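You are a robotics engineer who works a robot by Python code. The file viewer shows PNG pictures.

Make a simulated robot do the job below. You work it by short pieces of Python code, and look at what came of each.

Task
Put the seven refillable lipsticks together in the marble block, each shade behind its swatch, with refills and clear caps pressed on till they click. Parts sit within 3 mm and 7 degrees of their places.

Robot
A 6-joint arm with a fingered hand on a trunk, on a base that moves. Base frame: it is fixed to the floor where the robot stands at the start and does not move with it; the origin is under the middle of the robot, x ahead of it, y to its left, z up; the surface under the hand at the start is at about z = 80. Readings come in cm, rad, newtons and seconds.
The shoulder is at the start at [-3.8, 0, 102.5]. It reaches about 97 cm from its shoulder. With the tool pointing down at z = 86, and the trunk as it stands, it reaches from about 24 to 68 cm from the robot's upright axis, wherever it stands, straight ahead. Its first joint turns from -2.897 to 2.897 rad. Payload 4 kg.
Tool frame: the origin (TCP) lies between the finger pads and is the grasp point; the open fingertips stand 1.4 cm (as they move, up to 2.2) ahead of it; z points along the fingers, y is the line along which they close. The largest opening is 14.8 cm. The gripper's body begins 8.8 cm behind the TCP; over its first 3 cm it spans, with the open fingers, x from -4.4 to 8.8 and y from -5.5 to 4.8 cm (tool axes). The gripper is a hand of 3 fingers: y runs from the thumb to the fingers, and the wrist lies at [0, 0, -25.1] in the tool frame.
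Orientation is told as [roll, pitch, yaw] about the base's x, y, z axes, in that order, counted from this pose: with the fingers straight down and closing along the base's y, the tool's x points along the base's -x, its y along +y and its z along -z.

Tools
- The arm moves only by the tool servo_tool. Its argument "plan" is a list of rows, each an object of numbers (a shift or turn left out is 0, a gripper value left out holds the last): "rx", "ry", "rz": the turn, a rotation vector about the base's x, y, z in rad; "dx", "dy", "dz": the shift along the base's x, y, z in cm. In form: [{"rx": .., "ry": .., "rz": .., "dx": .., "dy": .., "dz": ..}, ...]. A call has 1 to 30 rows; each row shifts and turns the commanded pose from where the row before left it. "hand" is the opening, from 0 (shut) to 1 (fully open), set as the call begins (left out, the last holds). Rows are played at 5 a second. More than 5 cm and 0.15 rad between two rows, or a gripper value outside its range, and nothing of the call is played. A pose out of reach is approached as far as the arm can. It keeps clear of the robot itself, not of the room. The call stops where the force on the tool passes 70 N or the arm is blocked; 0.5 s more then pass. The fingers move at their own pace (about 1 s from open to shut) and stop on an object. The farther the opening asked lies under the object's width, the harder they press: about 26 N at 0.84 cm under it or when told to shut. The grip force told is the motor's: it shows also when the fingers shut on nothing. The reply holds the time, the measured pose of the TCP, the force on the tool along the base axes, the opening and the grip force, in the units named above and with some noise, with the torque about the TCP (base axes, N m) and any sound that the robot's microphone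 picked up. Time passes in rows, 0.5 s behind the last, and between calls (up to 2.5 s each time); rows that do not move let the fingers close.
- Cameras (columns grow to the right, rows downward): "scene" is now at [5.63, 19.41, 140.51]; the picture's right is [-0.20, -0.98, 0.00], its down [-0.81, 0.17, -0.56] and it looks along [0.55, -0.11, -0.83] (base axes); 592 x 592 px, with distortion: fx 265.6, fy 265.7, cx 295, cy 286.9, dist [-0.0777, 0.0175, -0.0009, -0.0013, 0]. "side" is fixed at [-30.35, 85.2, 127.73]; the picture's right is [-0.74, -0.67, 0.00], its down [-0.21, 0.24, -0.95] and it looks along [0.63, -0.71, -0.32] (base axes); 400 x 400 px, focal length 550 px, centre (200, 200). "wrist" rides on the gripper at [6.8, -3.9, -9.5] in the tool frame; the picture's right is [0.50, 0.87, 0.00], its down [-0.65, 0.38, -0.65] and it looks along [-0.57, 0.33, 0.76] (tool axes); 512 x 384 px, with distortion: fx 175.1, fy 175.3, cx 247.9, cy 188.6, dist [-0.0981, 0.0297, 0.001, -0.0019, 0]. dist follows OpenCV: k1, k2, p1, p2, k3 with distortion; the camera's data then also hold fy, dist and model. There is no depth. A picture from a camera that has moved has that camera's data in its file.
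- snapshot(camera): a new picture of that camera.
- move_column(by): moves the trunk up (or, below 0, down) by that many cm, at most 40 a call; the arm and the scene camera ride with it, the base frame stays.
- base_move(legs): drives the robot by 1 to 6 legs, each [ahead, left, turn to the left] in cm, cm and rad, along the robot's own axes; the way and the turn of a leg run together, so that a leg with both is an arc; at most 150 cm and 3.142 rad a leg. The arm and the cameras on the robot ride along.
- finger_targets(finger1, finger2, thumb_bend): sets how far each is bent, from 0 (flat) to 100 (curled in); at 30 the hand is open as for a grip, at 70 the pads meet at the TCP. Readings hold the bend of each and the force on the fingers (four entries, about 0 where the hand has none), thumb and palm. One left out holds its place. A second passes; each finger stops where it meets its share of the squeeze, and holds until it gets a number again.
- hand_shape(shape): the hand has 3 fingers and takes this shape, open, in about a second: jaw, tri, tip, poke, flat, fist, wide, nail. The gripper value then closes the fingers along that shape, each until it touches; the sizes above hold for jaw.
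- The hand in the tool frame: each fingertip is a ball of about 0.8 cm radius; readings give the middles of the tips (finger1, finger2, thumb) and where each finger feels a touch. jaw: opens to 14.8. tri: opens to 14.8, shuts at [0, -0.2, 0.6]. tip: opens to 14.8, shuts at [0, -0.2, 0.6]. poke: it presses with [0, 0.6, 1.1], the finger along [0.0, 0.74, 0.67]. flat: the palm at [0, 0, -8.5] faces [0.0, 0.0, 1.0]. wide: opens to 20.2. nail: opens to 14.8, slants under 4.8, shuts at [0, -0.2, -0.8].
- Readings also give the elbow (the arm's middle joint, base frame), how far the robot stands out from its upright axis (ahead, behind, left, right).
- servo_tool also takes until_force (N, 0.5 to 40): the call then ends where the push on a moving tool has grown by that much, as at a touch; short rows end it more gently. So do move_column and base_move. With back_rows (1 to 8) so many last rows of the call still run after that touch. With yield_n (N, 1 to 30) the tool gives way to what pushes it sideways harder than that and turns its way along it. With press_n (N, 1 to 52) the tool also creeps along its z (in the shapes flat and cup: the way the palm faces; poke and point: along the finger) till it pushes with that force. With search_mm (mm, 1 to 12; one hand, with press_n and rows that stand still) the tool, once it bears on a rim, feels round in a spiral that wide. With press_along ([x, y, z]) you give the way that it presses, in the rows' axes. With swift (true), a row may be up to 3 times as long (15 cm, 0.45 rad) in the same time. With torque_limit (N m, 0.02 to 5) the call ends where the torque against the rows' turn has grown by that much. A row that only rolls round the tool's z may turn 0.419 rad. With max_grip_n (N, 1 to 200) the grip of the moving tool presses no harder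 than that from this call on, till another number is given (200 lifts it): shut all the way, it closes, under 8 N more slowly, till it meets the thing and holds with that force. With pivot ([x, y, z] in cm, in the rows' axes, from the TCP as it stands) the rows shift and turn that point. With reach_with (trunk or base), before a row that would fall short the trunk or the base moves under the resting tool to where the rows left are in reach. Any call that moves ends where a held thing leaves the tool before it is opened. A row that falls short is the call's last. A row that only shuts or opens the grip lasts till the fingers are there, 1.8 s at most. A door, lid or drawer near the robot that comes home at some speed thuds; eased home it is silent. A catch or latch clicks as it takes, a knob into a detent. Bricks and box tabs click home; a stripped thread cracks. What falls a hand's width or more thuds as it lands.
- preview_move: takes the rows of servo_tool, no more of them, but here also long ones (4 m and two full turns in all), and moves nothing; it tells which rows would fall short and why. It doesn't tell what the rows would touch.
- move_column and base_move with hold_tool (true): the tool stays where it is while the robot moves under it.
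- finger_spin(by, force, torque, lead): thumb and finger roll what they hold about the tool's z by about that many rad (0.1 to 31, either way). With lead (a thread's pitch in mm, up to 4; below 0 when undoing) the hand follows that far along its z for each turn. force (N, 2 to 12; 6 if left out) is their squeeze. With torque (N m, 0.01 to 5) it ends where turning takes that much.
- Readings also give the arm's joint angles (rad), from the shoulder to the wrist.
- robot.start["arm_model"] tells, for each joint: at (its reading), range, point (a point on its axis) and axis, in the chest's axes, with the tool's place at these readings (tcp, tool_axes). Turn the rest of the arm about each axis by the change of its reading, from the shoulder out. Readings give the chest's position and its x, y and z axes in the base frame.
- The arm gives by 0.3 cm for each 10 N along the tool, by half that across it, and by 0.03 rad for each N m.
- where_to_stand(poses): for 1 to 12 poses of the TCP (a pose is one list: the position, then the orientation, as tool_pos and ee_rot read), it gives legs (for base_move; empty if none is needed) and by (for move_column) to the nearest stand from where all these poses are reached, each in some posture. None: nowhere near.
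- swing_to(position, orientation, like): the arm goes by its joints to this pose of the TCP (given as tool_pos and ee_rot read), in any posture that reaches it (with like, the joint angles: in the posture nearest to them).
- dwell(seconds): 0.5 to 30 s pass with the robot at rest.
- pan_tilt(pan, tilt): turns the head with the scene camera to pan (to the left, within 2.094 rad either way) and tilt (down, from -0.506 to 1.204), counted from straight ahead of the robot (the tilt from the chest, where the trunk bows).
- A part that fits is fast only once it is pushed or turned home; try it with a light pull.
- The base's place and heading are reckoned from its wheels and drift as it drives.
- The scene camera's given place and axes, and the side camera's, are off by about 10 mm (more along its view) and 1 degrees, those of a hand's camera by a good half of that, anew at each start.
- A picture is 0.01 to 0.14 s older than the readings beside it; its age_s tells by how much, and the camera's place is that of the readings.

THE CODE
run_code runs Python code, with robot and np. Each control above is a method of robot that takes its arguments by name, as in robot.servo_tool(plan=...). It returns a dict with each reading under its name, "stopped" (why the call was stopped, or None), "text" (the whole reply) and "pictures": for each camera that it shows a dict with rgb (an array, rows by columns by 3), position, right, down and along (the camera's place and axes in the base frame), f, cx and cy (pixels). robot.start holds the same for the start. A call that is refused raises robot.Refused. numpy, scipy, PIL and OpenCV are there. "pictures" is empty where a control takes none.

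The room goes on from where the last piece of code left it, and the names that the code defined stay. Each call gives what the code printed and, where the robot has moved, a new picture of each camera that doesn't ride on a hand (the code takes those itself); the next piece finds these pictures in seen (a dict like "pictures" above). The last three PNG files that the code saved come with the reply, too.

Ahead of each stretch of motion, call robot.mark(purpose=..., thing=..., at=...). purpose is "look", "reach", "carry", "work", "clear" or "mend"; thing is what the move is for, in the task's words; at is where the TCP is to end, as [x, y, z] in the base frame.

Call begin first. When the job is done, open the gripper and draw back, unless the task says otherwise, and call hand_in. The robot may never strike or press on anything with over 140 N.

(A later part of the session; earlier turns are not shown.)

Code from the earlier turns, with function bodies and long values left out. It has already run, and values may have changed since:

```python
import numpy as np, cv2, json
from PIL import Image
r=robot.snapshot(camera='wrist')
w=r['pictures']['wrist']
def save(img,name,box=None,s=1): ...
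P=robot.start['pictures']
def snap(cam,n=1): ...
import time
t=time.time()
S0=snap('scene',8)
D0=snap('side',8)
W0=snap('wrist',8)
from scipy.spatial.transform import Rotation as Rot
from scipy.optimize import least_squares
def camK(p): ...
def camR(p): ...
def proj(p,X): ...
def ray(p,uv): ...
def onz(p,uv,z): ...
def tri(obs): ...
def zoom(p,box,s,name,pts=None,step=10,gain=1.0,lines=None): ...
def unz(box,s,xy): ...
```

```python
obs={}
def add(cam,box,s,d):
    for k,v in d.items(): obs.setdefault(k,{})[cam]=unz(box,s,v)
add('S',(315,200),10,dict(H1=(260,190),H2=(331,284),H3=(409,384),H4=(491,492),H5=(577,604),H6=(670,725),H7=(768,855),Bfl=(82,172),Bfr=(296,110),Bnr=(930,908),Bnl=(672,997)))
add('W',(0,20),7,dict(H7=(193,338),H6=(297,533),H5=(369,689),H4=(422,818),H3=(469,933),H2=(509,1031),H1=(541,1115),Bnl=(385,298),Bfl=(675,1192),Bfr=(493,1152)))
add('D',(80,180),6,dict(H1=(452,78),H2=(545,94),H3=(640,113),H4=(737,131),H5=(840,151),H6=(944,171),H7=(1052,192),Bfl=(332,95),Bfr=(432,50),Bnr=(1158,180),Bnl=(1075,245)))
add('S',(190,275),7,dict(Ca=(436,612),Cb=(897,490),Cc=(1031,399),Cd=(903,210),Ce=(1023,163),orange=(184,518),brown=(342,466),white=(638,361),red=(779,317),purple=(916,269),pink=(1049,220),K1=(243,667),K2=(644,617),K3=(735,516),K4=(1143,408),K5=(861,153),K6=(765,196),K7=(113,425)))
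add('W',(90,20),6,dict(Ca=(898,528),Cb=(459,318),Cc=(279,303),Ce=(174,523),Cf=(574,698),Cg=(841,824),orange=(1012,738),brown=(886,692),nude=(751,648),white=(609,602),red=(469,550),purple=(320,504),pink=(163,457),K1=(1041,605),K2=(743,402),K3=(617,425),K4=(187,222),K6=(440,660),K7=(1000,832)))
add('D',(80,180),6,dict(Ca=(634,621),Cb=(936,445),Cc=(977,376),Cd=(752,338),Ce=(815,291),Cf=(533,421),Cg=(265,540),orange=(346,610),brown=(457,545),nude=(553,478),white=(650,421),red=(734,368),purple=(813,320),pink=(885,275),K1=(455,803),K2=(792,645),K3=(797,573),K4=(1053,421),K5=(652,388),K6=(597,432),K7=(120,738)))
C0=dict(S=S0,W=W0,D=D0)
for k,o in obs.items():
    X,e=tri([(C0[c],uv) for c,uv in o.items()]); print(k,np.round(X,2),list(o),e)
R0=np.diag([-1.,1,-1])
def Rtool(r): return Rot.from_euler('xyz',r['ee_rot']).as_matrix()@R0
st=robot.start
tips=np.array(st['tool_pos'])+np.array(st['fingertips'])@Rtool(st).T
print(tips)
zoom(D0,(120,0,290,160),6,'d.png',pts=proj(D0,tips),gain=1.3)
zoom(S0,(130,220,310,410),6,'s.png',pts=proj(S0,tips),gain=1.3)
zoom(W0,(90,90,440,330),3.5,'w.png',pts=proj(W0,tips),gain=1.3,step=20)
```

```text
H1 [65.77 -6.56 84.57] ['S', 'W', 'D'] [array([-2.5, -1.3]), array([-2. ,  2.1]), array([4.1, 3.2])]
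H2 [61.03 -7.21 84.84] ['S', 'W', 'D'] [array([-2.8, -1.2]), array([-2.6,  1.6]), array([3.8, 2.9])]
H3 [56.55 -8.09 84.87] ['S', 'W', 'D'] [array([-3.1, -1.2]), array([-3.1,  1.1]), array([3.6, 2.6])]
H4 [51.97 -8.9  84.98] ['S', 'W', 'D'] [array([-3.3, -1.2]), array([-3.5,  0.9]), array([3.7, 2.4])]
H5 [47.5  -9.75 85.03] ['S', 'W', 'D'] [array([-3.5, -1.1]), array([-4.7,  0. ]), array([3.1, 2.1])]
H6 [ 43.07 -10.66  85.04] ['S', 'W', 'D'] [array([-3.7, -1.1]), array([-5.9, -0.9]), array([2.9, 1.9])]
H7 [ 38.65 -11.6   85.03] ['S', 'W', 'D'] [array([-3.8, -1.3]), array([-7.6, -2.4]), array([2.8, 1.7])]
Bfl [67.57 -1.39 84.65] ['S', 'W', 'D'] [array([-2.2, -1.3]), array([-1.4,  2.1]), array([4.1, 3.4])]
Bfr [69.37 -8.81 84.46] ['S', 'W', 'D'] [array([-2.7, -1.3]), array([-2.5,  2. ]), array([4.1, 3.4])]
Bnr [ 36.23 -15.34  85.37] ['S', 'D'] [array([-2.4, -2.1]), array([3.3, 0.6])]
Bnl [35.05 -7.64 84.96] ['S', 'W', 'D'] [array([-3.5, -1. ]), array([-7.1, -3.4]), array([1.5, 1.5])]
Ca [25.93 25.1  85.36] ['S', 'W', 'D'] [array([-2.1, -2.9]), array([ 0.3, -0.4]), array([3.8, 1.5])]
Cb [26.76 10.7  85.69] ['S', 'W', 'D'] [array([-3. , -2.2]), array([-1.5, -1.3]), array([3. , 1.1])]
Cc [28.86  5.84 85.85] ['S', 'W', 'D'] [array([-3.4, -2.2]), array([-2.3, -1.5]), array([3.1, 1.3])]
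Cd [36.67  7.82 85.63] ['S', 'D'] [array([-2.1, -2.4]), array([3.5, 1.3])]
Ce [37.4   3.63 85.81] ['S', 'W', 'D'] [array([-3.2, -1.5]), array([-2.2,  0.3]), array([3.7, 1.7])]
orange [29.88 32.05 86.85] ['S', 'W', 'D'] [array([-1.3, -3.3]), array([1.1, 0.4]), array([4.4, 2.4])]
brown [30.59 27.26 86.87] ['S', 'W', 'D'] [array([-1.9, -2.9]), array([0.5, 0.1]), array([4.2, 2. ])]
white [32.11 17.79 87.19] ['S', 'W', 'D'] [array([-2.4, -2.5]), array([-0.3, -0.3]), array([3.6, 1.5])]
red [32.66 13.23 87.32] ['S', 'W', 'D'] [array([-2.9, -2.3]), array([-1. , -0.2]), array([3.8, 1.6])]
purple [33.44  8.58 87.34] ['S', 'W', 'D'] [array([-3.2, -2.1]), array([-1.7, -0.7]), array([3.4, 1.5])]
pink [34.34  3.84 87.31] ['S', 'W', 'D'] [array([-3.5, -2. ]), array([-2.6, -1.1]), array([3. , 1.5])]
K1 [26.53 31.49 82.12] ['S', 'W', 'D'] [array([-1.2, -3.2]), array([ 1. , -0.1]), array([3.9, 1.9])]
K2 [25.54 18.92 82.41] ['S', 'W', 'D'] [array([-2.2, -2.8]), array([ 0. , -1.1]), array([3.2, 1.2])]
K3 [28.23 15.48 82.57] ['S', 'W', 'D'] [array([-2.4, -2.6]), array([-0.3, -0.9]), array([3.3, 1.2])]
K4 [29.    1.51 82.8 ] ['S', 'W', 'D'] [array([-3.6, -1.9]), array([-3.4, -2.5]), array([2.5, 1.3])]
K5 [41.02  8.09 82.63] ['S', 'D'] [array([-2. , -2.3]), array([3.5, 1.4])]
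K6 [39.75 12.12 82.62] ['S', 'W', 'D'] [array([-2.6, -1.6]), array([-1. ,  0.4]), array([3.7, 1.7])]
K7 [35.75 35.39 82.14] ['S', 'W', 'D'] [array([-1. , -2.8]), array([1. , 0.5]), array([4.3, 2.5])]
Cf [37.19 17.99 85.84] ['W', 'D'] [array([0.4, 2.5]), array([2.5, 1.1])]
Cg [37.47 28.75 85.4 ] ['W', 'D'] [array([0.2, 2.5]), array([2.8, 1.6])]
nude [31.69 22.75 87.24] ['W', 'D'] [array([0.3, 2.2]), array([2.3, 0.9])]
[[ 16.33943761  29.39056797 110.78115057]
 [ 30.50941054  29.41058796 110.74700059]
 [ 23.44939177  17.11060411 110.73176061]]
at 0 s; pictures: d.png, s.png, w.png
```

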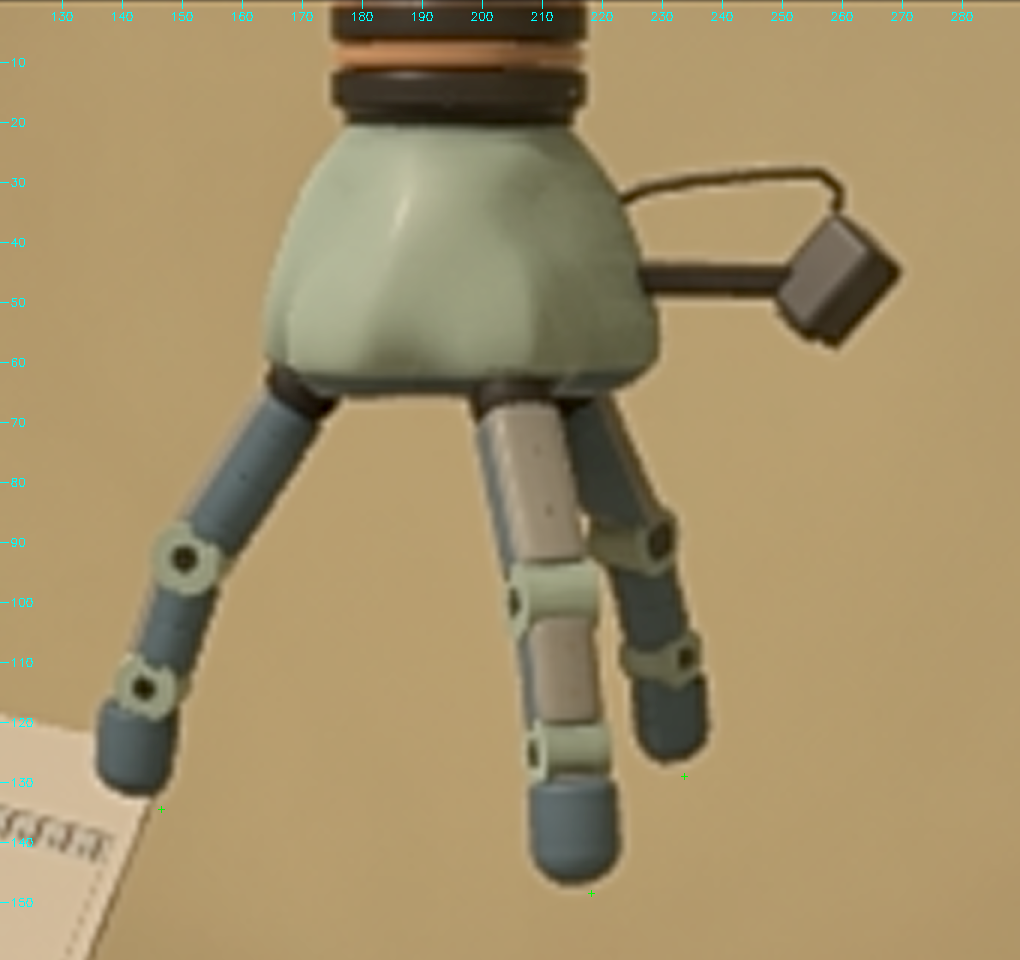

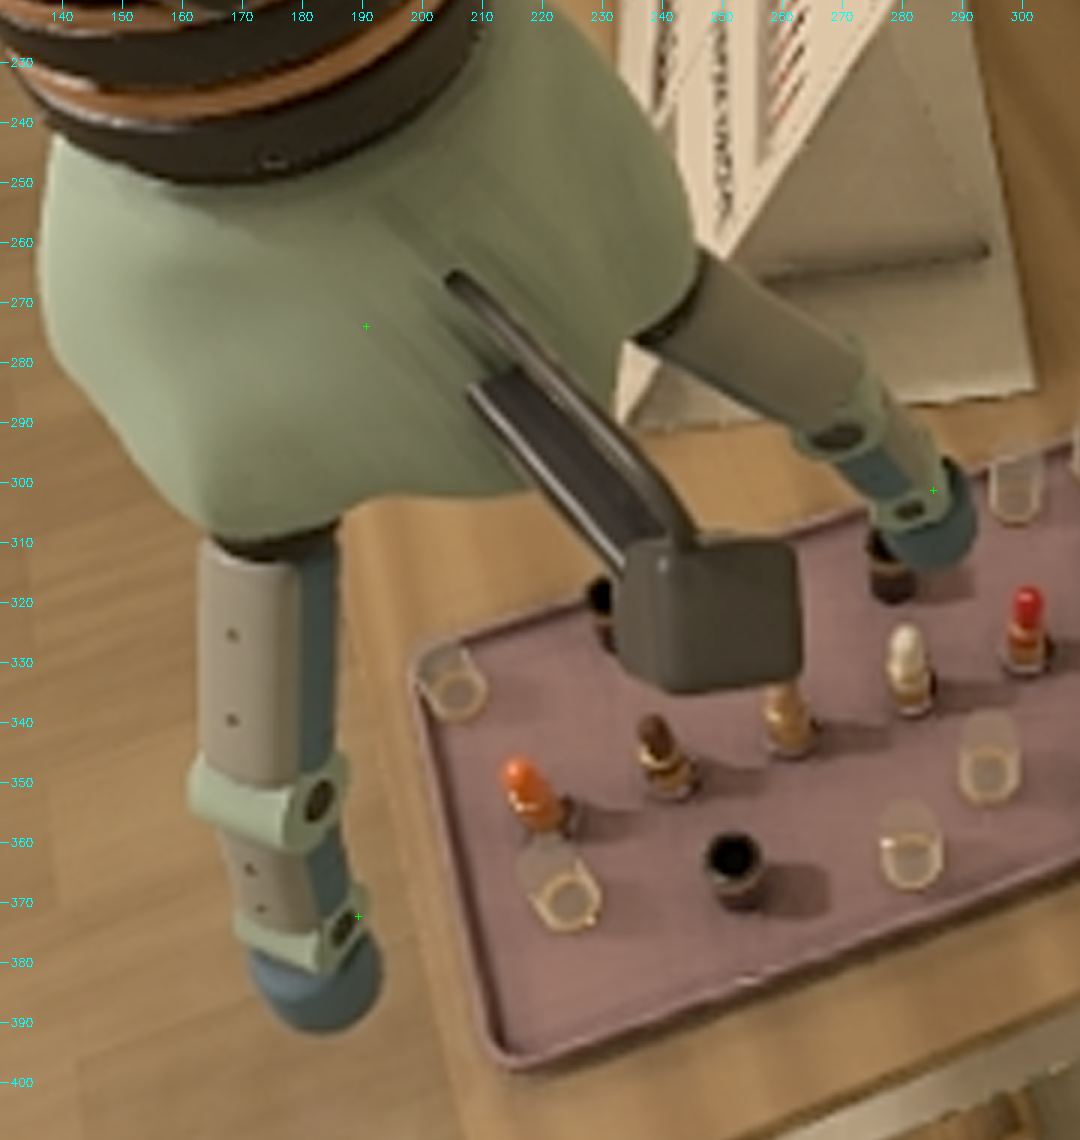

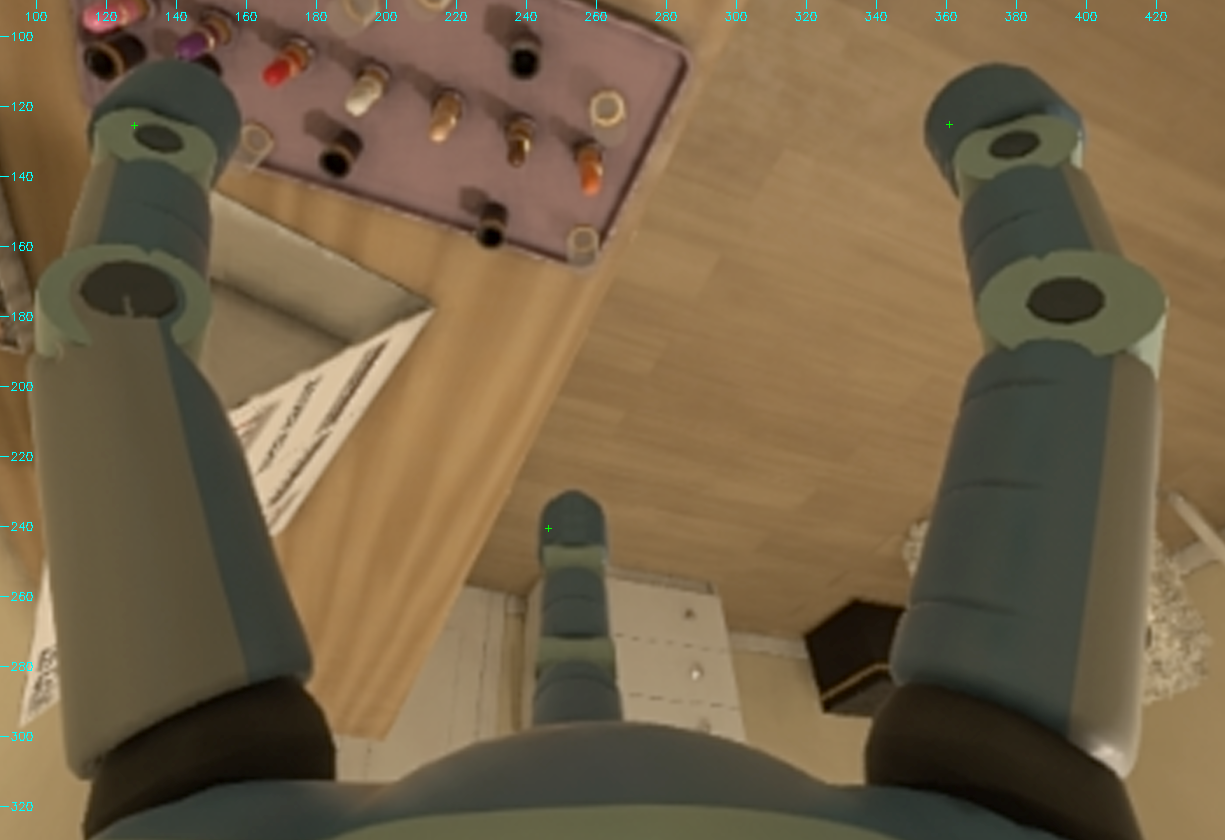

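```python
fobs=dict(D=[unz((120,0),6,x) for x in [(574,840),(135,756),(671,727)]],
          S=[unz((130,220),6,(317,968)),None,unz((130,220),6,(929,522))],
          W=[unz((90,90),3.5,x) for x in [(1003,139),(573,523),(166,135)]])
def adj(p,d):
    q=dict(p); R=camR(p)@Rot.from_rotvec(d[3:6]).as_matrix().T
    q['position']=p['position']+d[:3]; q['right'],q['down'],q['along']=R; return q
names=list(obs); X0=np.array([tri([(C0[c],uv) for c,uv in obs[k].items()])[0] for k in names])
grp=[[k for k in names if k[0] in 'HB'],[k for k in names if k[0]=='C'],[k for k in names if k[0]=='K'],[k for k in names if k[0].islower()]]
def res(x):
    cams={c:adj(C0[c],x[6*i:6*i+6]) for i,c in enumerate('SWD')}
    dz=x[18]; X=dict(zip(names,x[19:].reshape(-1,3))); r=[]
    for k in names:
        for c,uv in obs[k].items(): r+=list((proj(cams[c],X[k])[0]-uv)/0.35)
    for c in 'SWD':
        for t,uv in zip(tips,fobs[c]):
            if uv is not None: r+=list((proj(cams[c],t+[0,0,dz])[0]-uv)/(1.5 if c=='W' else 0.7))
    for g in grp:
        z=np.array([X[k][2] for k in g]); r+=list((z-z.mean())/0.02)
    for i,(a,b) in enumerate([(1,.017),(.55,.01),(1,.017)]):
        r+=list(x[6*i:6*i+3]/a)+list(x[6*i+3:6*i+6]/b)
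    r.append(dz/0.2)
    return np.array(r)
sol=least_squares(res,np.r_[np.zeros(19),X0.ravel()],loss='soft_l1')
print(np.round(sol.x[:18].reshape(3,6),3),sol.x[18],np.sqrt(np.mean(sol.fun**2)))
cov=np.linalg.inv(sol.jac.T@sol.jac); sd=np.sqrt(np.diag(cov))
print(np.round(sd[:18].reshape(3,6),3))
PT=dict(zip(names,sol.x[19:].reshape(-1,3)))
for i,k in enumerate(names): print(k,np.round(PT[k],2),np.round(sd[19+3*i:22+3*i],2))
C1={c:adj(C0[c],sol.x[6*i:6*i+6]) for i,c in enumerate('SWD')}
dS,dW,dD=sol.x[:18].reshape(3,6)
zoom(C1['S'],(200,140,460,440),4,'s.png',step=20)
zoom(C1['D'],(80,215,200,340),10,'d.png',gain=1.3)
```

```text
[[ 8.320e-01  3.400e-02 -1.158e+00 -1.200e-02 -1.500e-02 -1.000e-03]
 [ 1.960e-01 -6.430e-01  6.200e-02 -1.100e-02 -9.000e-03  3.000e-03]
 [ 7.660e-01 -1.446e+00 -1.148e+00  4.000e-03  4.000e-03 -1.000e-03]] 0.05420815488439282 0.6139042227225663
[[0.182 0.206 0.301 0.005 0.005 0.005]
 [0.103 0.121 0.236 0.004 0.005 0.005]
 [0.469 0.472 0.322 0.003 0.003 0.005]]
H1 [68.47 -8.65 82.99] [0.65 0.49 0.36]
H2 [63.87 -9.51 82.99] [0.59 0.48 0.36]
H3 [ 59.25 -10.43  82.99] [0.54 0.47 0.36]
H4 [ 54.6  -11.35  82.99] [0.5  0.46 0.36]
H5 [ 49.97 -12.21  82.99] [0.45 0.46 0.36]
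H6 [ 45.36 -13.14  82.99] [0.41 0.45 0.36]
H7 [ 40.75 -14.12  82.99] [0.37 0.45 0.36]
Bfl [70.36 -3.37 82.99] [0.65 0.45 0.36]
Bfr [ 72.1  -10.88  82.99] [0.7  0.53 0.36]
Bnr [ 38.34 -17.7   82.99] [0.38 0.49 0.36]
Bnl [36.96 -9.78 82.99] [0.33 0.4  0.36]
Ca [26.95 24.19 84.08] [0.18 0.14 0.31]
Cb [28.    9.4  84.08] [0.2  0.2  0.31]
Cc [30.28  4.3  84.09] [0.22 0.24 0.31]
Cd [38.07  6.63 84.08] [0.28 0.25 0.31]
Ce [39.12  1.96 84.08] [0.29 0.28 0.31]
orange [30.89 31.23 85.7 ] [0.2  0.13 0.3 ]
brown [31.64 26.4  85.7 ] [0.2  0.13 0.3 ]
white [33.4  16.69 85.7 ] [0.21 0.17 0.3 ]
red [34.09 11.96 85.7 ] [0.22 0.19 0.3 ]
purple [34.95  7.15 85.7 ] [0.24 0.22 0.3 ]
pink [35.89  2.27 85.7 ] [0.26 0.26 0.3 ]
K1 [27.51 30.62 80.97] [0.2  0.14 0.33]
K2 [26.66 17.85 80.97] [0.2  0.17 0.33]
K3 [29.5  14.27 80.97] [0.21 0.19 0.33]
K4 [30.49 -0.17 80.97] [0.25 0.29 0.33]
K5 [42.57  6.79 80.97] [0.33 0.27 0.33]
K6 [41.38 10.77 80.97] [0.3  0.24 0.33]
K7 [36.84 34.51 80.97] [0.26 0.16 0.33]
Cf [38.49 16.54 84.09] [0.26 0.19 0.31]
Cg [38.34 27.75 84.09] [0.26 0.15 0.31]
nude [32.62 21.58 85.7 ] [0.21 0.15 0.3 ]
at 0 s; pictures: s.png, d.png
```

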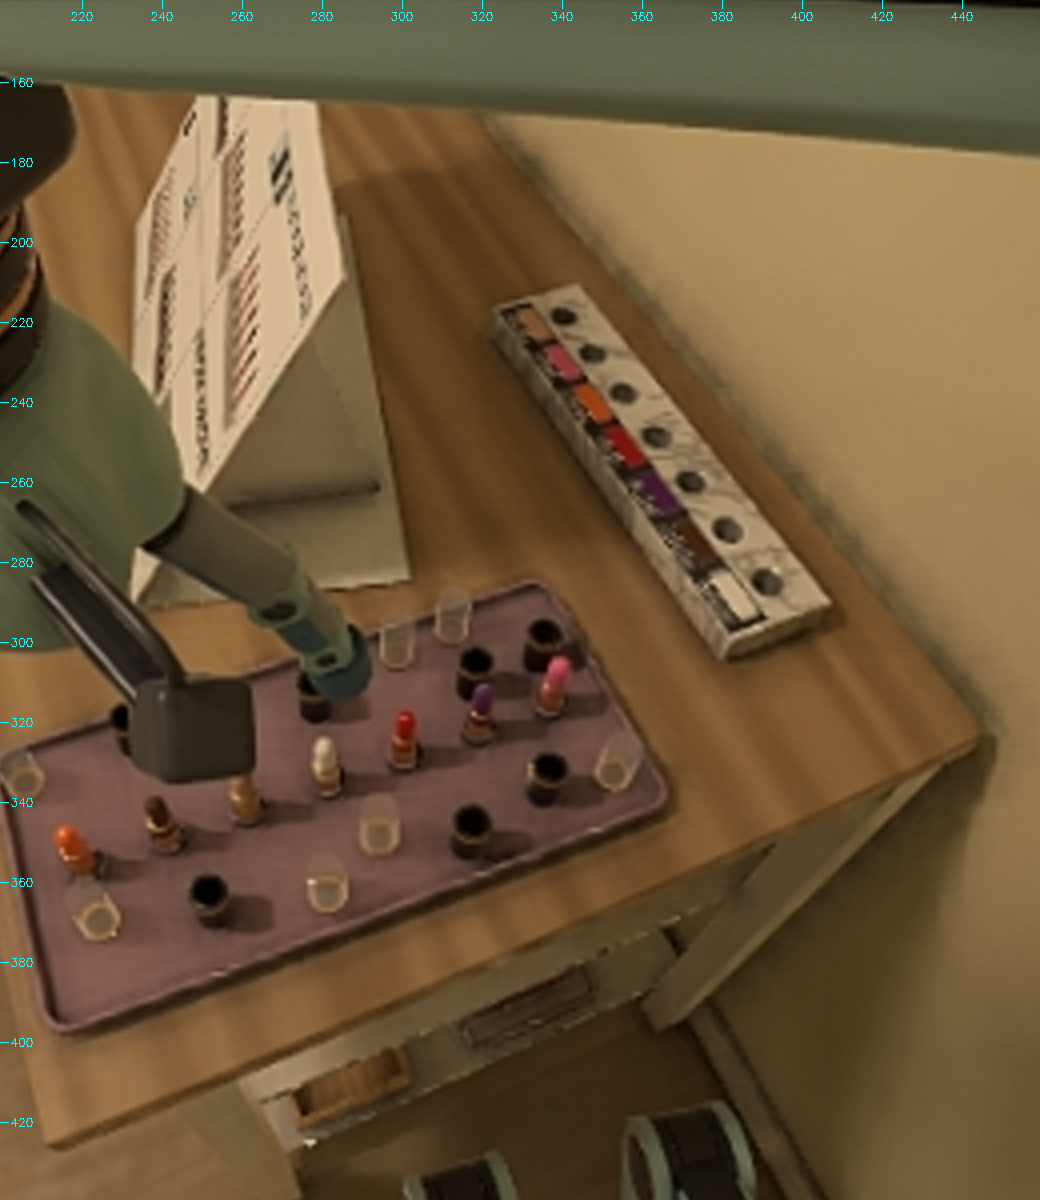

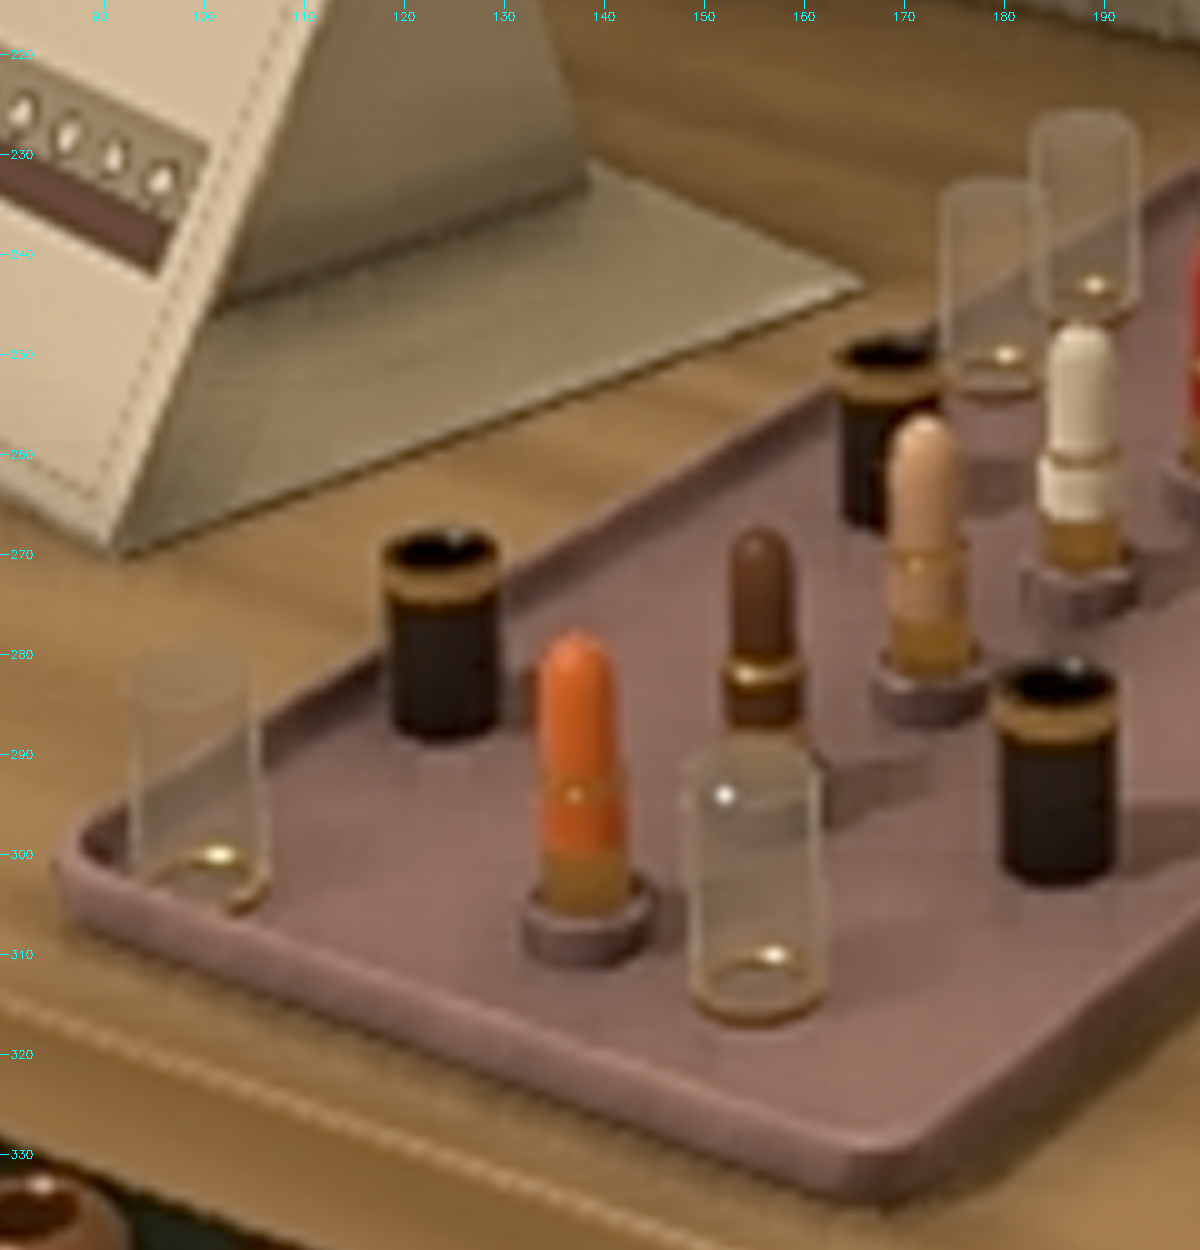

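```python
S1,D1,W1=C1['S'],C1['D'],C1['W']
u=lambda x,y:unz((200,140),4,(x,y))
print('wall/table edge',onz(S1,[u(490,120),u(700,380),u(980,735),u(50,1145)],80.3))
print('card foot',onz(S1,[u(132,603),u(410,580),u(347,215)],80.4))
print('card top near',tri([(S1,u(343,277)),(D1,unz((0,90),4,(590,140)))]))
print('card top far',onz(D1,[unz((0,95),7,(290,48))],102))
def prev(p,yaw,frm=st):
    d=np.array(p)-np.array(frm['tool_pos'])
    r=robot.preview_move(plan=[dict(dx=d[0],dy=d[1],dz=d[2],rz=yaw-frm['ee_rot'][2])]); return r
for nm,p in [('H1',[68.5,-8.65,85]),('H1',[68.5,-8.65,94]),('H2',[63.9,-9.5,94]),('H7',[40.7,-14,85]),('Cb',[28,9.4,83]),('Cb',[28,9.4,94]),('K4',[30.5,-.2,84]),('K4',[30.5,-.2,94]),('K7',[36.8,34.5,84])]:
    r=prev(p,0.18); print(nm,p,r['text'])
poses=[[68.5,-8.65,85,0,0,.18],[68.5,-8.65,95,0,0,.18],[40.7,-14,85,0,0,.18],[28,9.4,83,0,0,.18],[28,9.4,94,0,0,.18],[30.5,-.2,84,0,0,.18],[30.5,-.2,94,0,0,.18],[36.8,34.5,84,0,0,.18]]
print(robot.where_to_stand(poses=poses))
```

```text
wall/table edge [[101.38005671 -11.70654252  80.3       ]
 [ 62.02410852 -18.49011674  80.3       ]
 [ 28.3505022  -24.59519933  80.3       ]
 [ 16.57894744  33.95223821  80.3       ]]
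card foot [[49.06252693 27.33485524 80.4       ]
 [47.27784414  8.5872881  80.4       ]
 [88.28425274  5.36032795 80.4       ]]
card top near (array([ 47.56705026,  12.64915965, 106.29722646]), [array([-0.1, -0.2]), array([0.2, 0.1])])
card top far [[113.27862207  -5.95125806 102.        ]]
H1 [68.5, -8.65, 85] would fall short: row 1 (row 1: the arm is stretched; short by 1.1 cm and 0.0 rad; the last pose is in reach with the trunk moved by 5.0 cm; with reach_with the robot looks for a place from which the rows are in reach)
fingertips at the last pose, as now bent (base frame): [[60.8, -5.8, 84.5], [74.7, -3.3, 84.5], [70.0, -16.6, 84.5]]
H1 [68.5, -8.65, 94] would fall short: row 1 (row 1: the arm is stretched; short by 3.1 cm and 0.017 rad; the last pose is in reach with the trunk moved by 10.0 cm; with reach_with the robot looks for a place from which the rows are in reach)
fingertips at the last pose, as now bent (base frame): [[60.8, -5.8, 93.5], [74.7, -3.3, 93.5], [70.0, -16.6, 93.5]]
H2 [63.9, -9.5, 94] every row is in reach
fingertips at the last pose, as now bent (base frame): [[56.2, -6.7, 93.5], [70.1, -4.1, 93.5], [65.4, -17.5, 93.5]]
H7 [40.7, -14, 85] every row is in reach
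fingertips at the last pose, as now bent (base frame): [[33.0, -11.2, 84.5], [46.9, -8.6, 84.5], [42.2, -22.0, 84.5]]
Cb [28, 9.4, 83] every row is in reach
fingertips at the last pose, as now bent (base frame): [[20.3, 12.2, 82.5], [34.2, 14.8, 82.5], [29.5, 1.4, 82.5]]
Cb [28, 9.4, 94] every row is in reach
fingertips at the last pose, as now bent (base frame): [[20.3, 12.2, 93.5], [34.2, 14.8, 93.5], [29.5, 1.4, 93.5]]
K4 [30.5, -0.2, 84] every row is in reach
fingertips at the last pose, as now bent (base frame): [[22.8, 2.6, 83.5], [36.7, 5.2, 83.5], [32.0, -8.2, 83.5]]
K4 [30.5, -0.2, 94] every row is in reach
fingertips at the last pose, as now bent (base frame): [[22.8, 2.6, 93.5], [36.7, 5.2, 93.5], [32.0, -8.2, 93.5]]
K7 [36.8, 34.5, 84] every row is in reach
fingertips at the last pose, as now bent (base frame): [[29.1, 37.3, 83.5], [43.0, 39.9, 83.5], [38.3, 26.5, 83.5]]
{'stopped': None, 'text': 'legs: None\nby: None', 'legs': None, 'by': None, 'pictures': {}}
at 0 s; pictures: scene, side
```

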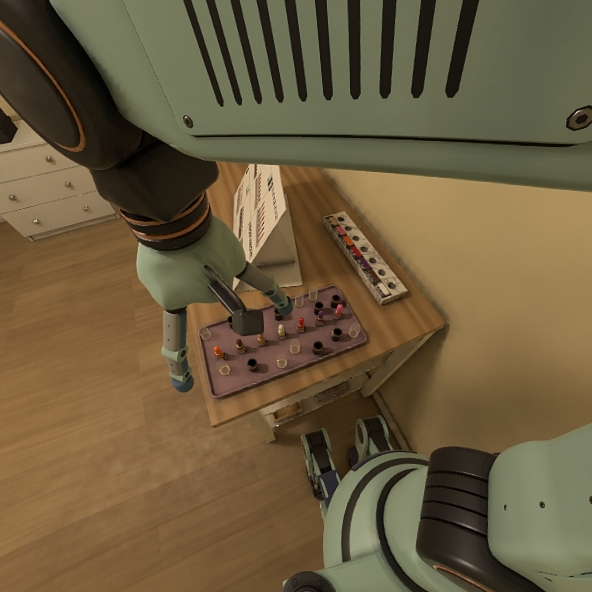

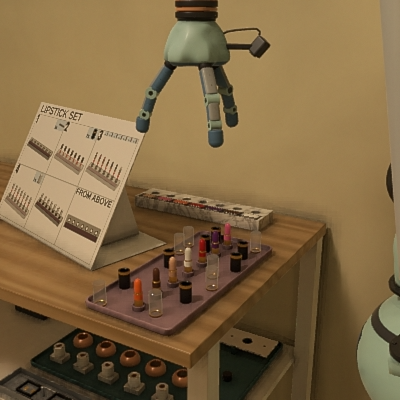

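```python
def pv(p,yaw=.18):
    t=prev(p,yaw)['text'].split('\n')[0]; print(p,t[:230])
for x in (66,67,69,70,71,72,73,74,76): pv([x,-8.65,88])
for x in (20,22,24,26): pv([x,5,83])
for ps in ([[68.5,-8.65,85,0,0,.18],[68.5,-8.65,94,0,0,.18]],[[68.5,-8.65,85,0,0,.18],[68.5,-8.65,94,0,0,.18],[28,9.4,83,0,0,.18]],[[68.5,-8.65,85,0,0,.18],[68.5,-8.65,92,0,0,.18],[30.5,-.2,84,0,0,.18]],[[28,9.4,83,0,0,.18],[30.5,-.2,84,0,0,.18]]):
    print(robot.where_to_stand(poses=ps)['text'])
```

```text
[66, -8.65, 88] every row is in reach
[67, -8.65, 88] every row is in reach
[69, -8.65, 88] would fall short: row 1 (row 1: the arm is stretched; short by 2.3 cm and 0.0 rad; the last pose is in reach with the trunk moved by 10.0 cm; with reach_with the robot looks for a place from which the rows are in reach)
[70, -8.65, 88] would fall short: row 1 (row 1: the arm is stretched; short by 3.6 cm and 0.017 rad; no clear posture reaches the last pose from here; it does with the base 10.0 cm ahead and 0.0 to the left; it does with the tool turned by [0.087
[71, -8.65, 88] would fall short: row 1 (row 1: the arm is stretched; short by 4.9 cm and 0.017 rad; no clear posture reaches the last pose from here; it does with the base 10.0 cm ahead and 0.0 to the left; it does with the tool turned by [0.087
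[72, -8.65, 88] would fall short: row 1 (row 1: the arm is stretched; short by 6.2 cm and 0.017 rad; no clear posture reaches the last pose from here; it does with the base 10.0 cm ahead and 0.0 to the left; it does with the tool turned by [0.087
[73, -8.65, 88] would fall short: row 1 (row 1: the arm is stretched; short by 7.5 cm and 0.017 rad; no clear posture reaches the last pose from here; it does with the base 20.0 cm ahead and 0.0 to the left; it does with the tool turned by [0.087
[74, -8.65, 88] would fall short: row 1 (row 1: the arm is stretched; short by 8.8 cm and 0.035 rad; no clear posture reaches the last pose from here; it does with the base 20.0 cm ahead and 0.0 to the left; it does with the tool turned by [0.087
[76, -8.65, 88] would fall short: row 1 (row 1: the arm is stretched; short by 11.3 cm and 0.017 rad; no clear posture reaches the last pose from here; it does with the base 20.0 cm ahead and 0.0 to the left; with reach_with the robot looks for a
[20, 5, 83] would fall short: row 1 (row 1: joint 3 at its end (1 is at the shoulder); short by 6.1 cm and 0.035 rad; the last pose is in reach with the trunk moved by -10.0 cm; with reach_with the robot looks for a place from which the rows 
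[22, 5, 83] would fall short: row 1 (row 1: joint 3 at its end (1 is at the shoulder); short by 2.5 cm and 0.017 rad; the last pose is in reach with the trunk moved by -5.0 cm; with reach_with the robot looks for a place from which the rows a
[24, 5, 83] every row is in reach
[26, 5, 83] every row is in reach
legs: [[67.5, -67.5, 0.0]]
by: 10.0
legs: None
by: None
legs: [[45.0, -67.5, 0.0], [0.0, 0.0, -1.047]]
by: 0.0
legs: []
by: 0.0
at 0 s; pictures: scene, side
```

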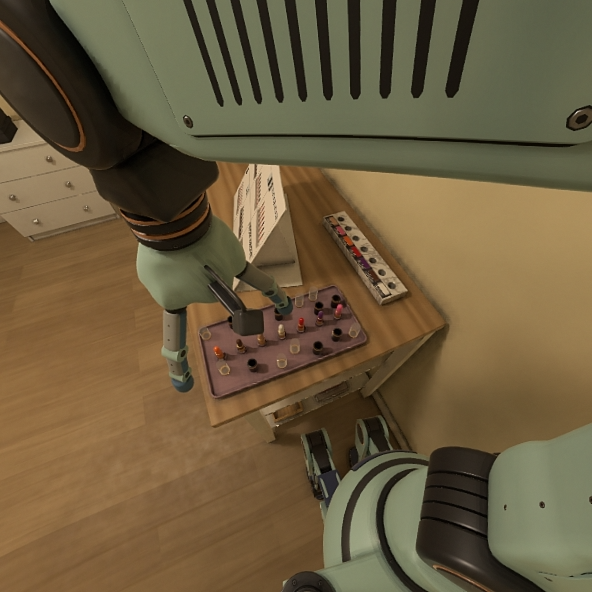

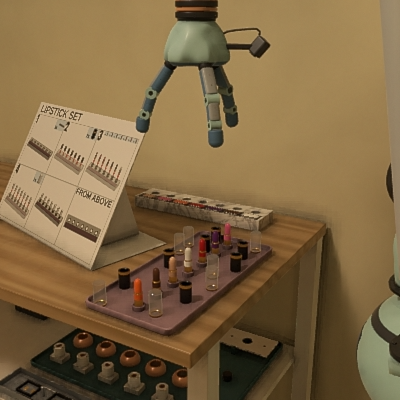

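```python
zoom(S1,(200,340,592,592),3,'s.png',step=20,gain=1.6)
zoom(W1,(60,0,360,110),4,'w.png',step=20,gain=1.6)
zoom(D1,(150,180,400,400),4,'d.png',step=20,gain=1.6)
```

```text
at 0 s; pictures: s.png, w.png, d.png
```

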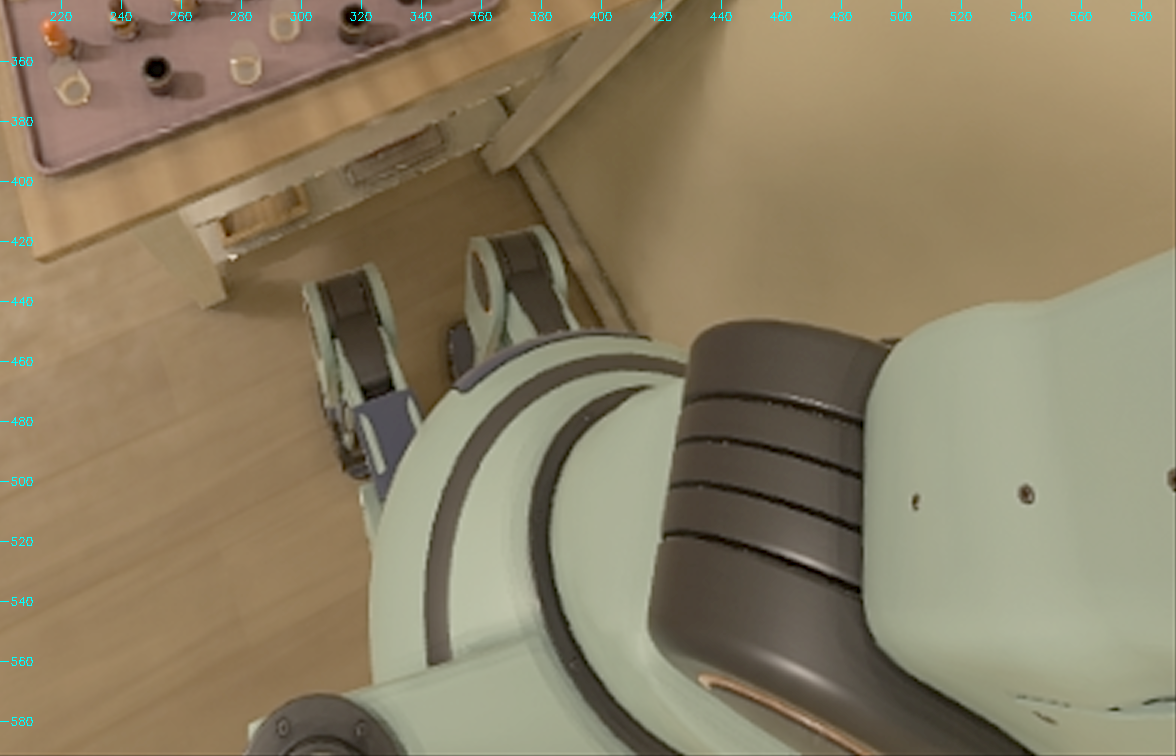

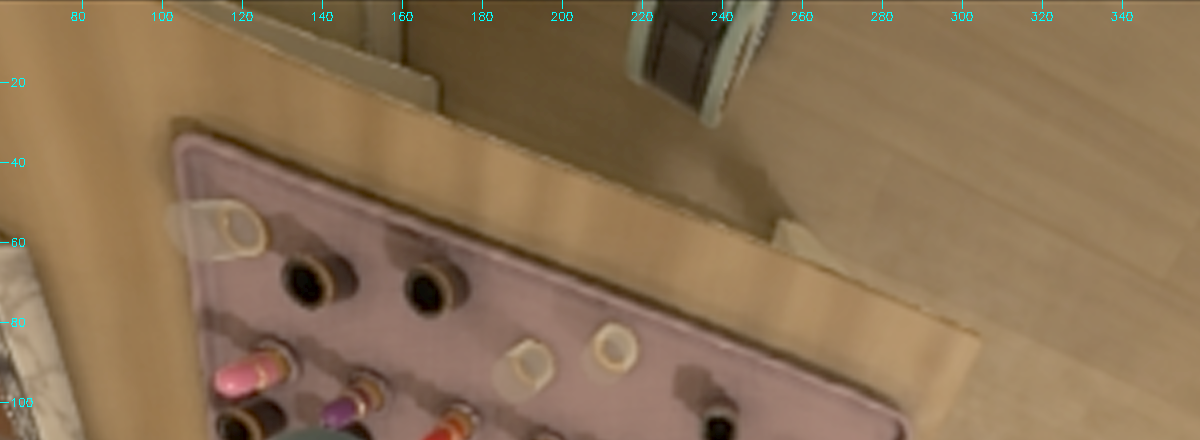

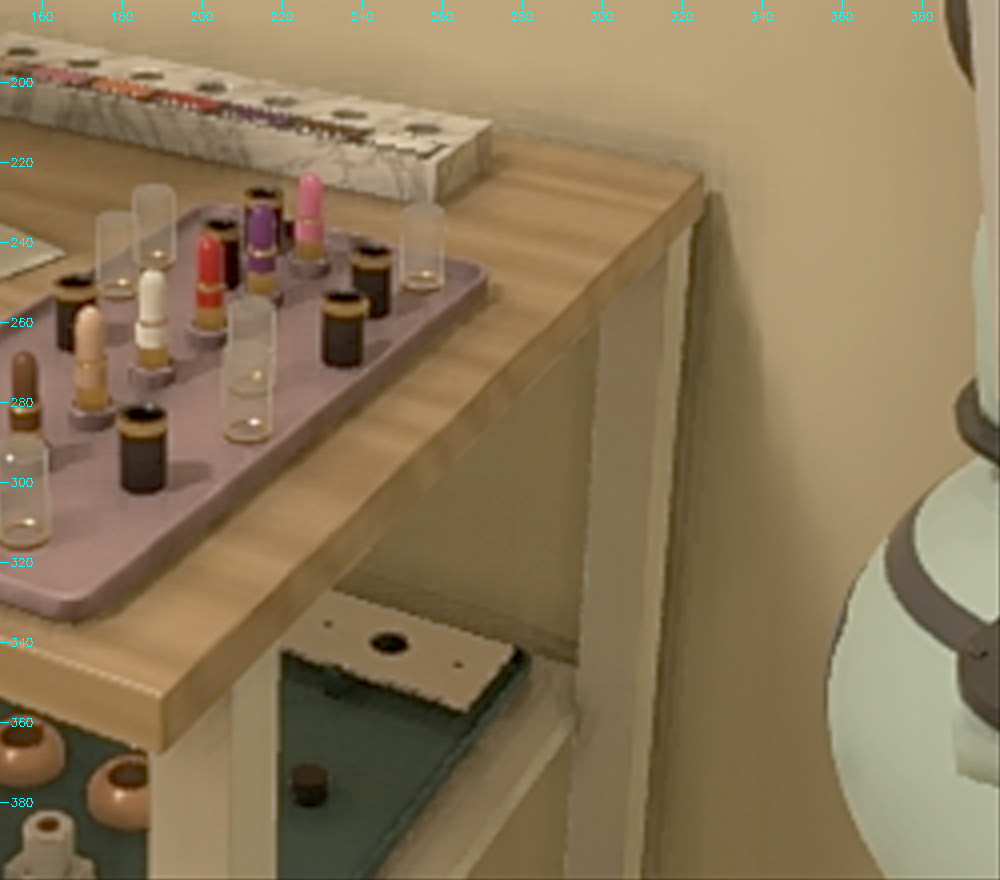

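```python
kn=tri([(S1,(301,434)),(W1,(237.5,30.5))]); print('knee',kn)
print('legs',onz(S1,[(269,442),(275,439),(365,397),(371,394)],0))
print('knees at that height',onz(S1,[(323,428),(381,415)],kn[0][2]))
print('belly',onz(S1,[(395,449)],82))
```

```text
knee (array([15.38557392, 14.5818713 , 38.48966623]), [array([ 0.1, -0.1]), array([0.1, 0. ])])
legs [[ 18.39679568  28.03567167   0.        ]
 [ 19.10183811  25.10451598   0.        ]
 [ 28.55818133 -22.44160808   0.        ]
 [ 29.29638011 -25.95193823   0.        ]]
knees at that height [[ 15.65725027   6.81964718  38.48966623]
 [ 15.30719597 -14.42165939  38.48966623]]
belly [[ 5.10356595 -0.25937093 82.        ]]
at 0 s; pictures: none, as the robot has not moved
```

```python
LOG=[]
def show(r,full=False):
    print('t',r.get('time'),'stop',r.get('stopped'),'pos',r['tool_pos'],'rot',r['ee_rot'],'F',r['contact_force'],'T',r['wrist_torque'],'w',r['grip_width'],'g',r['gripper_force'],'ff',r['finger forces'])
    if full: print(r['text'])
robot.mark(purpose='reach',thing='first lipstick case',at=[24.0,29.0,111.3])
r=robot.base_move(legs=[[4.4,0.4,0.14]]); LOG.append(r); cur=r
print(r['text']); print(list(r['pictures']))
```

```text
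time: 2.4
tool_pos: [23.43, 25.99, 111.47]
ee_rot: [-0.001, 0.002, 0.02]
contact_force: [0.1, -0.2, 0.2]
wrist_torque: [0.02, -0.01, -0.05]
grip_width: 14.77
gripper_force: 0.1
shape: jaw
bend: [30.0, 30.0, 30.0]
finger forces: [0.1, 0.0, 0.0, 0.0, 0.0, 0.0]
fingertips: [[7.09, 4.06, 0.57], [-7.08, 4.08, 0.59], [-0.02, -8.22, 0.6]]
joint angles: [-0.895, -0.159, 0.0, 1.813, -0.15, 1.37, -0.654]
elbow: [2.47, -1.67, 139.84]
trunk travel left (down, up): [-17.5, 14.2]
robot x, y, heading: [0.26, 0.63, 0.018]
stands out: [31.7, 31.3, 34.7, 26.0]
chest position: [-6.09, -0.04, 103.0]
chest axes: [[0.9821, 0.0195, -0.1875], [-0.0198, 0.9998, 0.0], [0.1874, 0.0037, 0.9823]]
head pan, tilt: [-0.201, 0.976]
stops so far: 1
stopped in leg 1: the robot was blocked (the scanner: something stands in the base's way); the commanded pose is now the measured one
[]
at 2 s; pictures: scene, side
```

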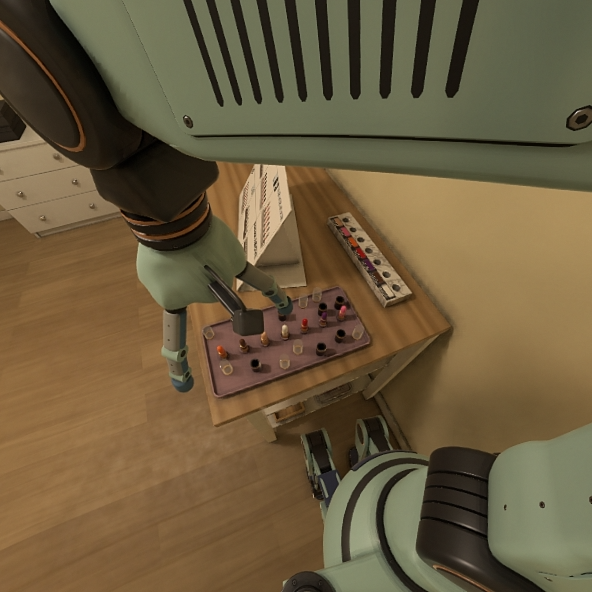

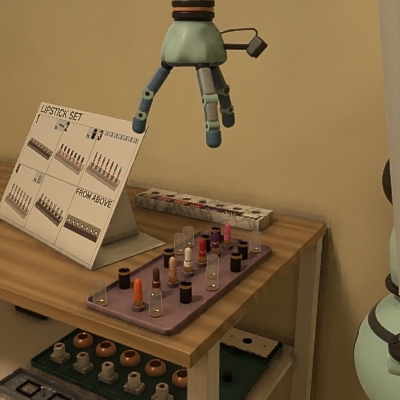

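```python
import re
def pv(p,yaw=.18):
    t=prev(p,yaw,cur)['text'].split('\n')[0]; 
    m=re.search(r'trunk moved by (-?[\d.]+)',t)
    return 'ok' if t.startswith('every') else (m.group(1) if m else 'no')
for z in (84,88,92,95):
    print(z,[(x,pv([x,-8.65,z])) for x in (67.5,68,68.5,69,69.5,70,70.5,71,71.5)])
print(cur['pictures'].keys(), seen.keys())
for k in seen: print({a:b for a,b in seen[k].items() if a!='rgb'})
W2=snap('wrist',2); print({a:b for a,b in W2.items() if a not in('rgb','f32')})
```

```text
84 [(67.5, 'ok'), (68, 'ok'), (68.5, 'ok'), (69, '5.0'), (69.5, '10.0'), (70, '10.0'), (70.5, 'no'), (71, 'no'), (71.5, 'no')]
88 [(67.5, 'ok'), (68, '5.0'), (68.5, '5.0'), (69, '10.0'), (69.5, '10.0'), (70, '10.0'), (70.5, 'no'), (71, 'no'), (71.5, 'no')]
92 [(67.5, '5.0'), (68, '5.0'), (68.5, '10.0'), (69, '10.0'), (69.5, '10.0'), (70, '10.0'), (70.5, 'no'), (71, 'no'), (71.5, 'no')]
95 [(67.5, '5.0'), (68, '10.0'), (68.5, '10.0'), (69, '10.0'), (69.5, '10.0'), (70, 'no'), (70.5, 'no'), (71, 'no'), (71.5, 'no')]
dict_keys([]) dict_keys(['scene', 'side'])
{'position': array([  5.85,  19.62, 140.51]), 'right': array([-0.1802, -0.9836,  0.    ]), 'down': array([-0.8144,  0.1492, -0.5608]), 'along': array([ 0.5517, -0.101 , -0.8279]), 'f': 265.6, 'cx': 295.0, 'cy': 286.9, 'fy': 265.7, 'dist': array([-0.0777,  0.0175, -0.0009, -0.0013,  0.    ]), 'model': 'radial', 'age_s': 0.048}
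{'position': array([-30.35,  85.2 , 127.73]), 'right': array([-0.7449, -0.6672,  0.    ]), 'down': array([-0.2115,  0.2361, -0.9484]), 'along': array([ 0.6328, -0.7065, -0.317 ]), 'f': 549.5, 'cx': 200.0, 'cy': 200.0, 'age_s': 0.082}
{'position': array([ 16.82,  21.95, 120.91]), 'right': array([-0.5167,  0.8562, -0.0016]), 'down': array([0.6476, 0.3919, 0.6535]), 'along': array([ 0.5602,  0.3366, -0.7569]), 'f': 175.1, 'cx': 247.9, 'cy': 188.6, 'fy': 175.3, 'dist': array([-0.0981,  0.0297,  0.001 , -0.0019,  0.    ]), 'model': 'radial', 'age_s': 0.053}
at 2 s; pictures: scene, side
```

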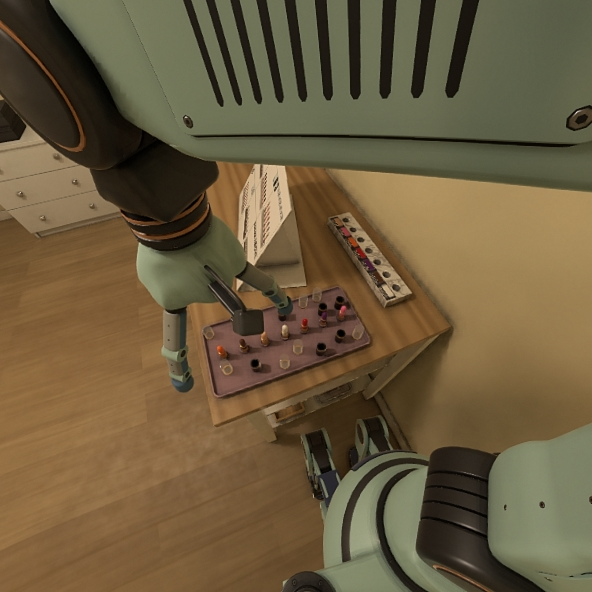

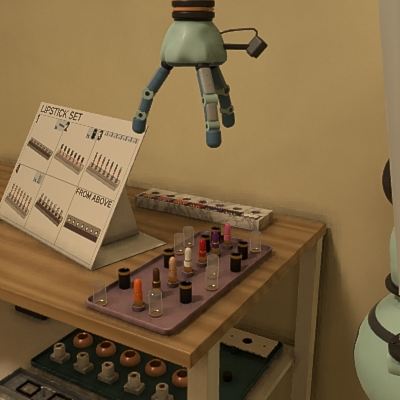

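```python
robot.mark(purpose='reach',thing='first lipstick case',at=[23.5,26.0,111.4])
r=robot.move_column(by=12,hold_tool=True); LOG.append(r); cur=r
print(r['text'])
for z in (84,88,92,95):
    print(z,[(x,pv([x,-8.65,z])) for x in (68.5,69,69.5,70,70.5,71)])
for k in ('Cb','K4','K2','Cc','K7'): print(k,[pv([*PT[k][:2],z],y) for z in (83,92) for y in (-.5,.18,.8)])
```

```text
time: 4.9
tool_pos: [23.53, 26.09, 111.35]
ee_rot: [-0.001, 0.003, 0.02]
contact_force: [0.3, -0.1, 0.2]
wrist_torque: [-0.01, -0.02, -0.03]
grip_width: 14.77
gripper_force: 0.1
shape: jaw
bend: [30.0, 30.0, 30.0]
finger forces: [0.0, 0.1, 0.0, 0.1, 0.0, 0.1]
fingertips: [[7.09, 4.06, 0.57], [-7.08, 4.08, 0.59], [-0.02, -8.22, 0.6]]
joint angles: [-0.843, -0.049, 0.0, 2.126, -0.094, 0.995, -0.681]
elbow: [4.18, 1.56, 151.82]
trunk travel left (down, up): [-29.5, 2.2]
robot x, y, heading: [0.27, 0.63, 0.018]
stands out: [31.7, 26.0, 34.7, 26.0]
chest position: [-3.96, 0.04, 114.92]
chest axes: [[0.9941, 0.0197, -0.1064], [-0.0198, 0.9998, 0.0], [0.1064, 0.0021, 0.9943]]
head pan, tilt: [-0.201, 0.976]
stops so far: 1
84 [(68.5, 'ok'), (69, 'ok'), (69.5, 'ok'), (70, 'ok'), (70.5, 'ok'), (71, 'no')]
88 [(68.5, 'ok'), (69, 'ok'), (69.5, 'ok'), (70, 'ok'), (70.5, 'ok'), (71, 'ok')]
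92 [(68.5, 'ok'), (69, 'ok'), (69.5, 'ok'), (70, 'ok'), (70.5, 'ok'), (71, 'no')]
95 [(68.5, 'ok'), (69, 'ok'), (69.5, 'ok'), (70, 'ok'), (70.5, 'ok'), (71, 'no')]
Cb ['ok', 'ok', 'ok', 'ok', 'ok', 'ok']
K4 ['ok', 'ok', 'ok', 'ok', 'ok', 'ok']
K2 ['ok', 'ok', 'ok', 'ok', 'ok', 'ok']
Cc ['ok', 'ok', 'ok', 'ok', 'ok', 'ok']
K7 ['ok', 'ok', 'ok', 'ok', 'ok', 'ok']
at 5 s; pictures: scene, side
```

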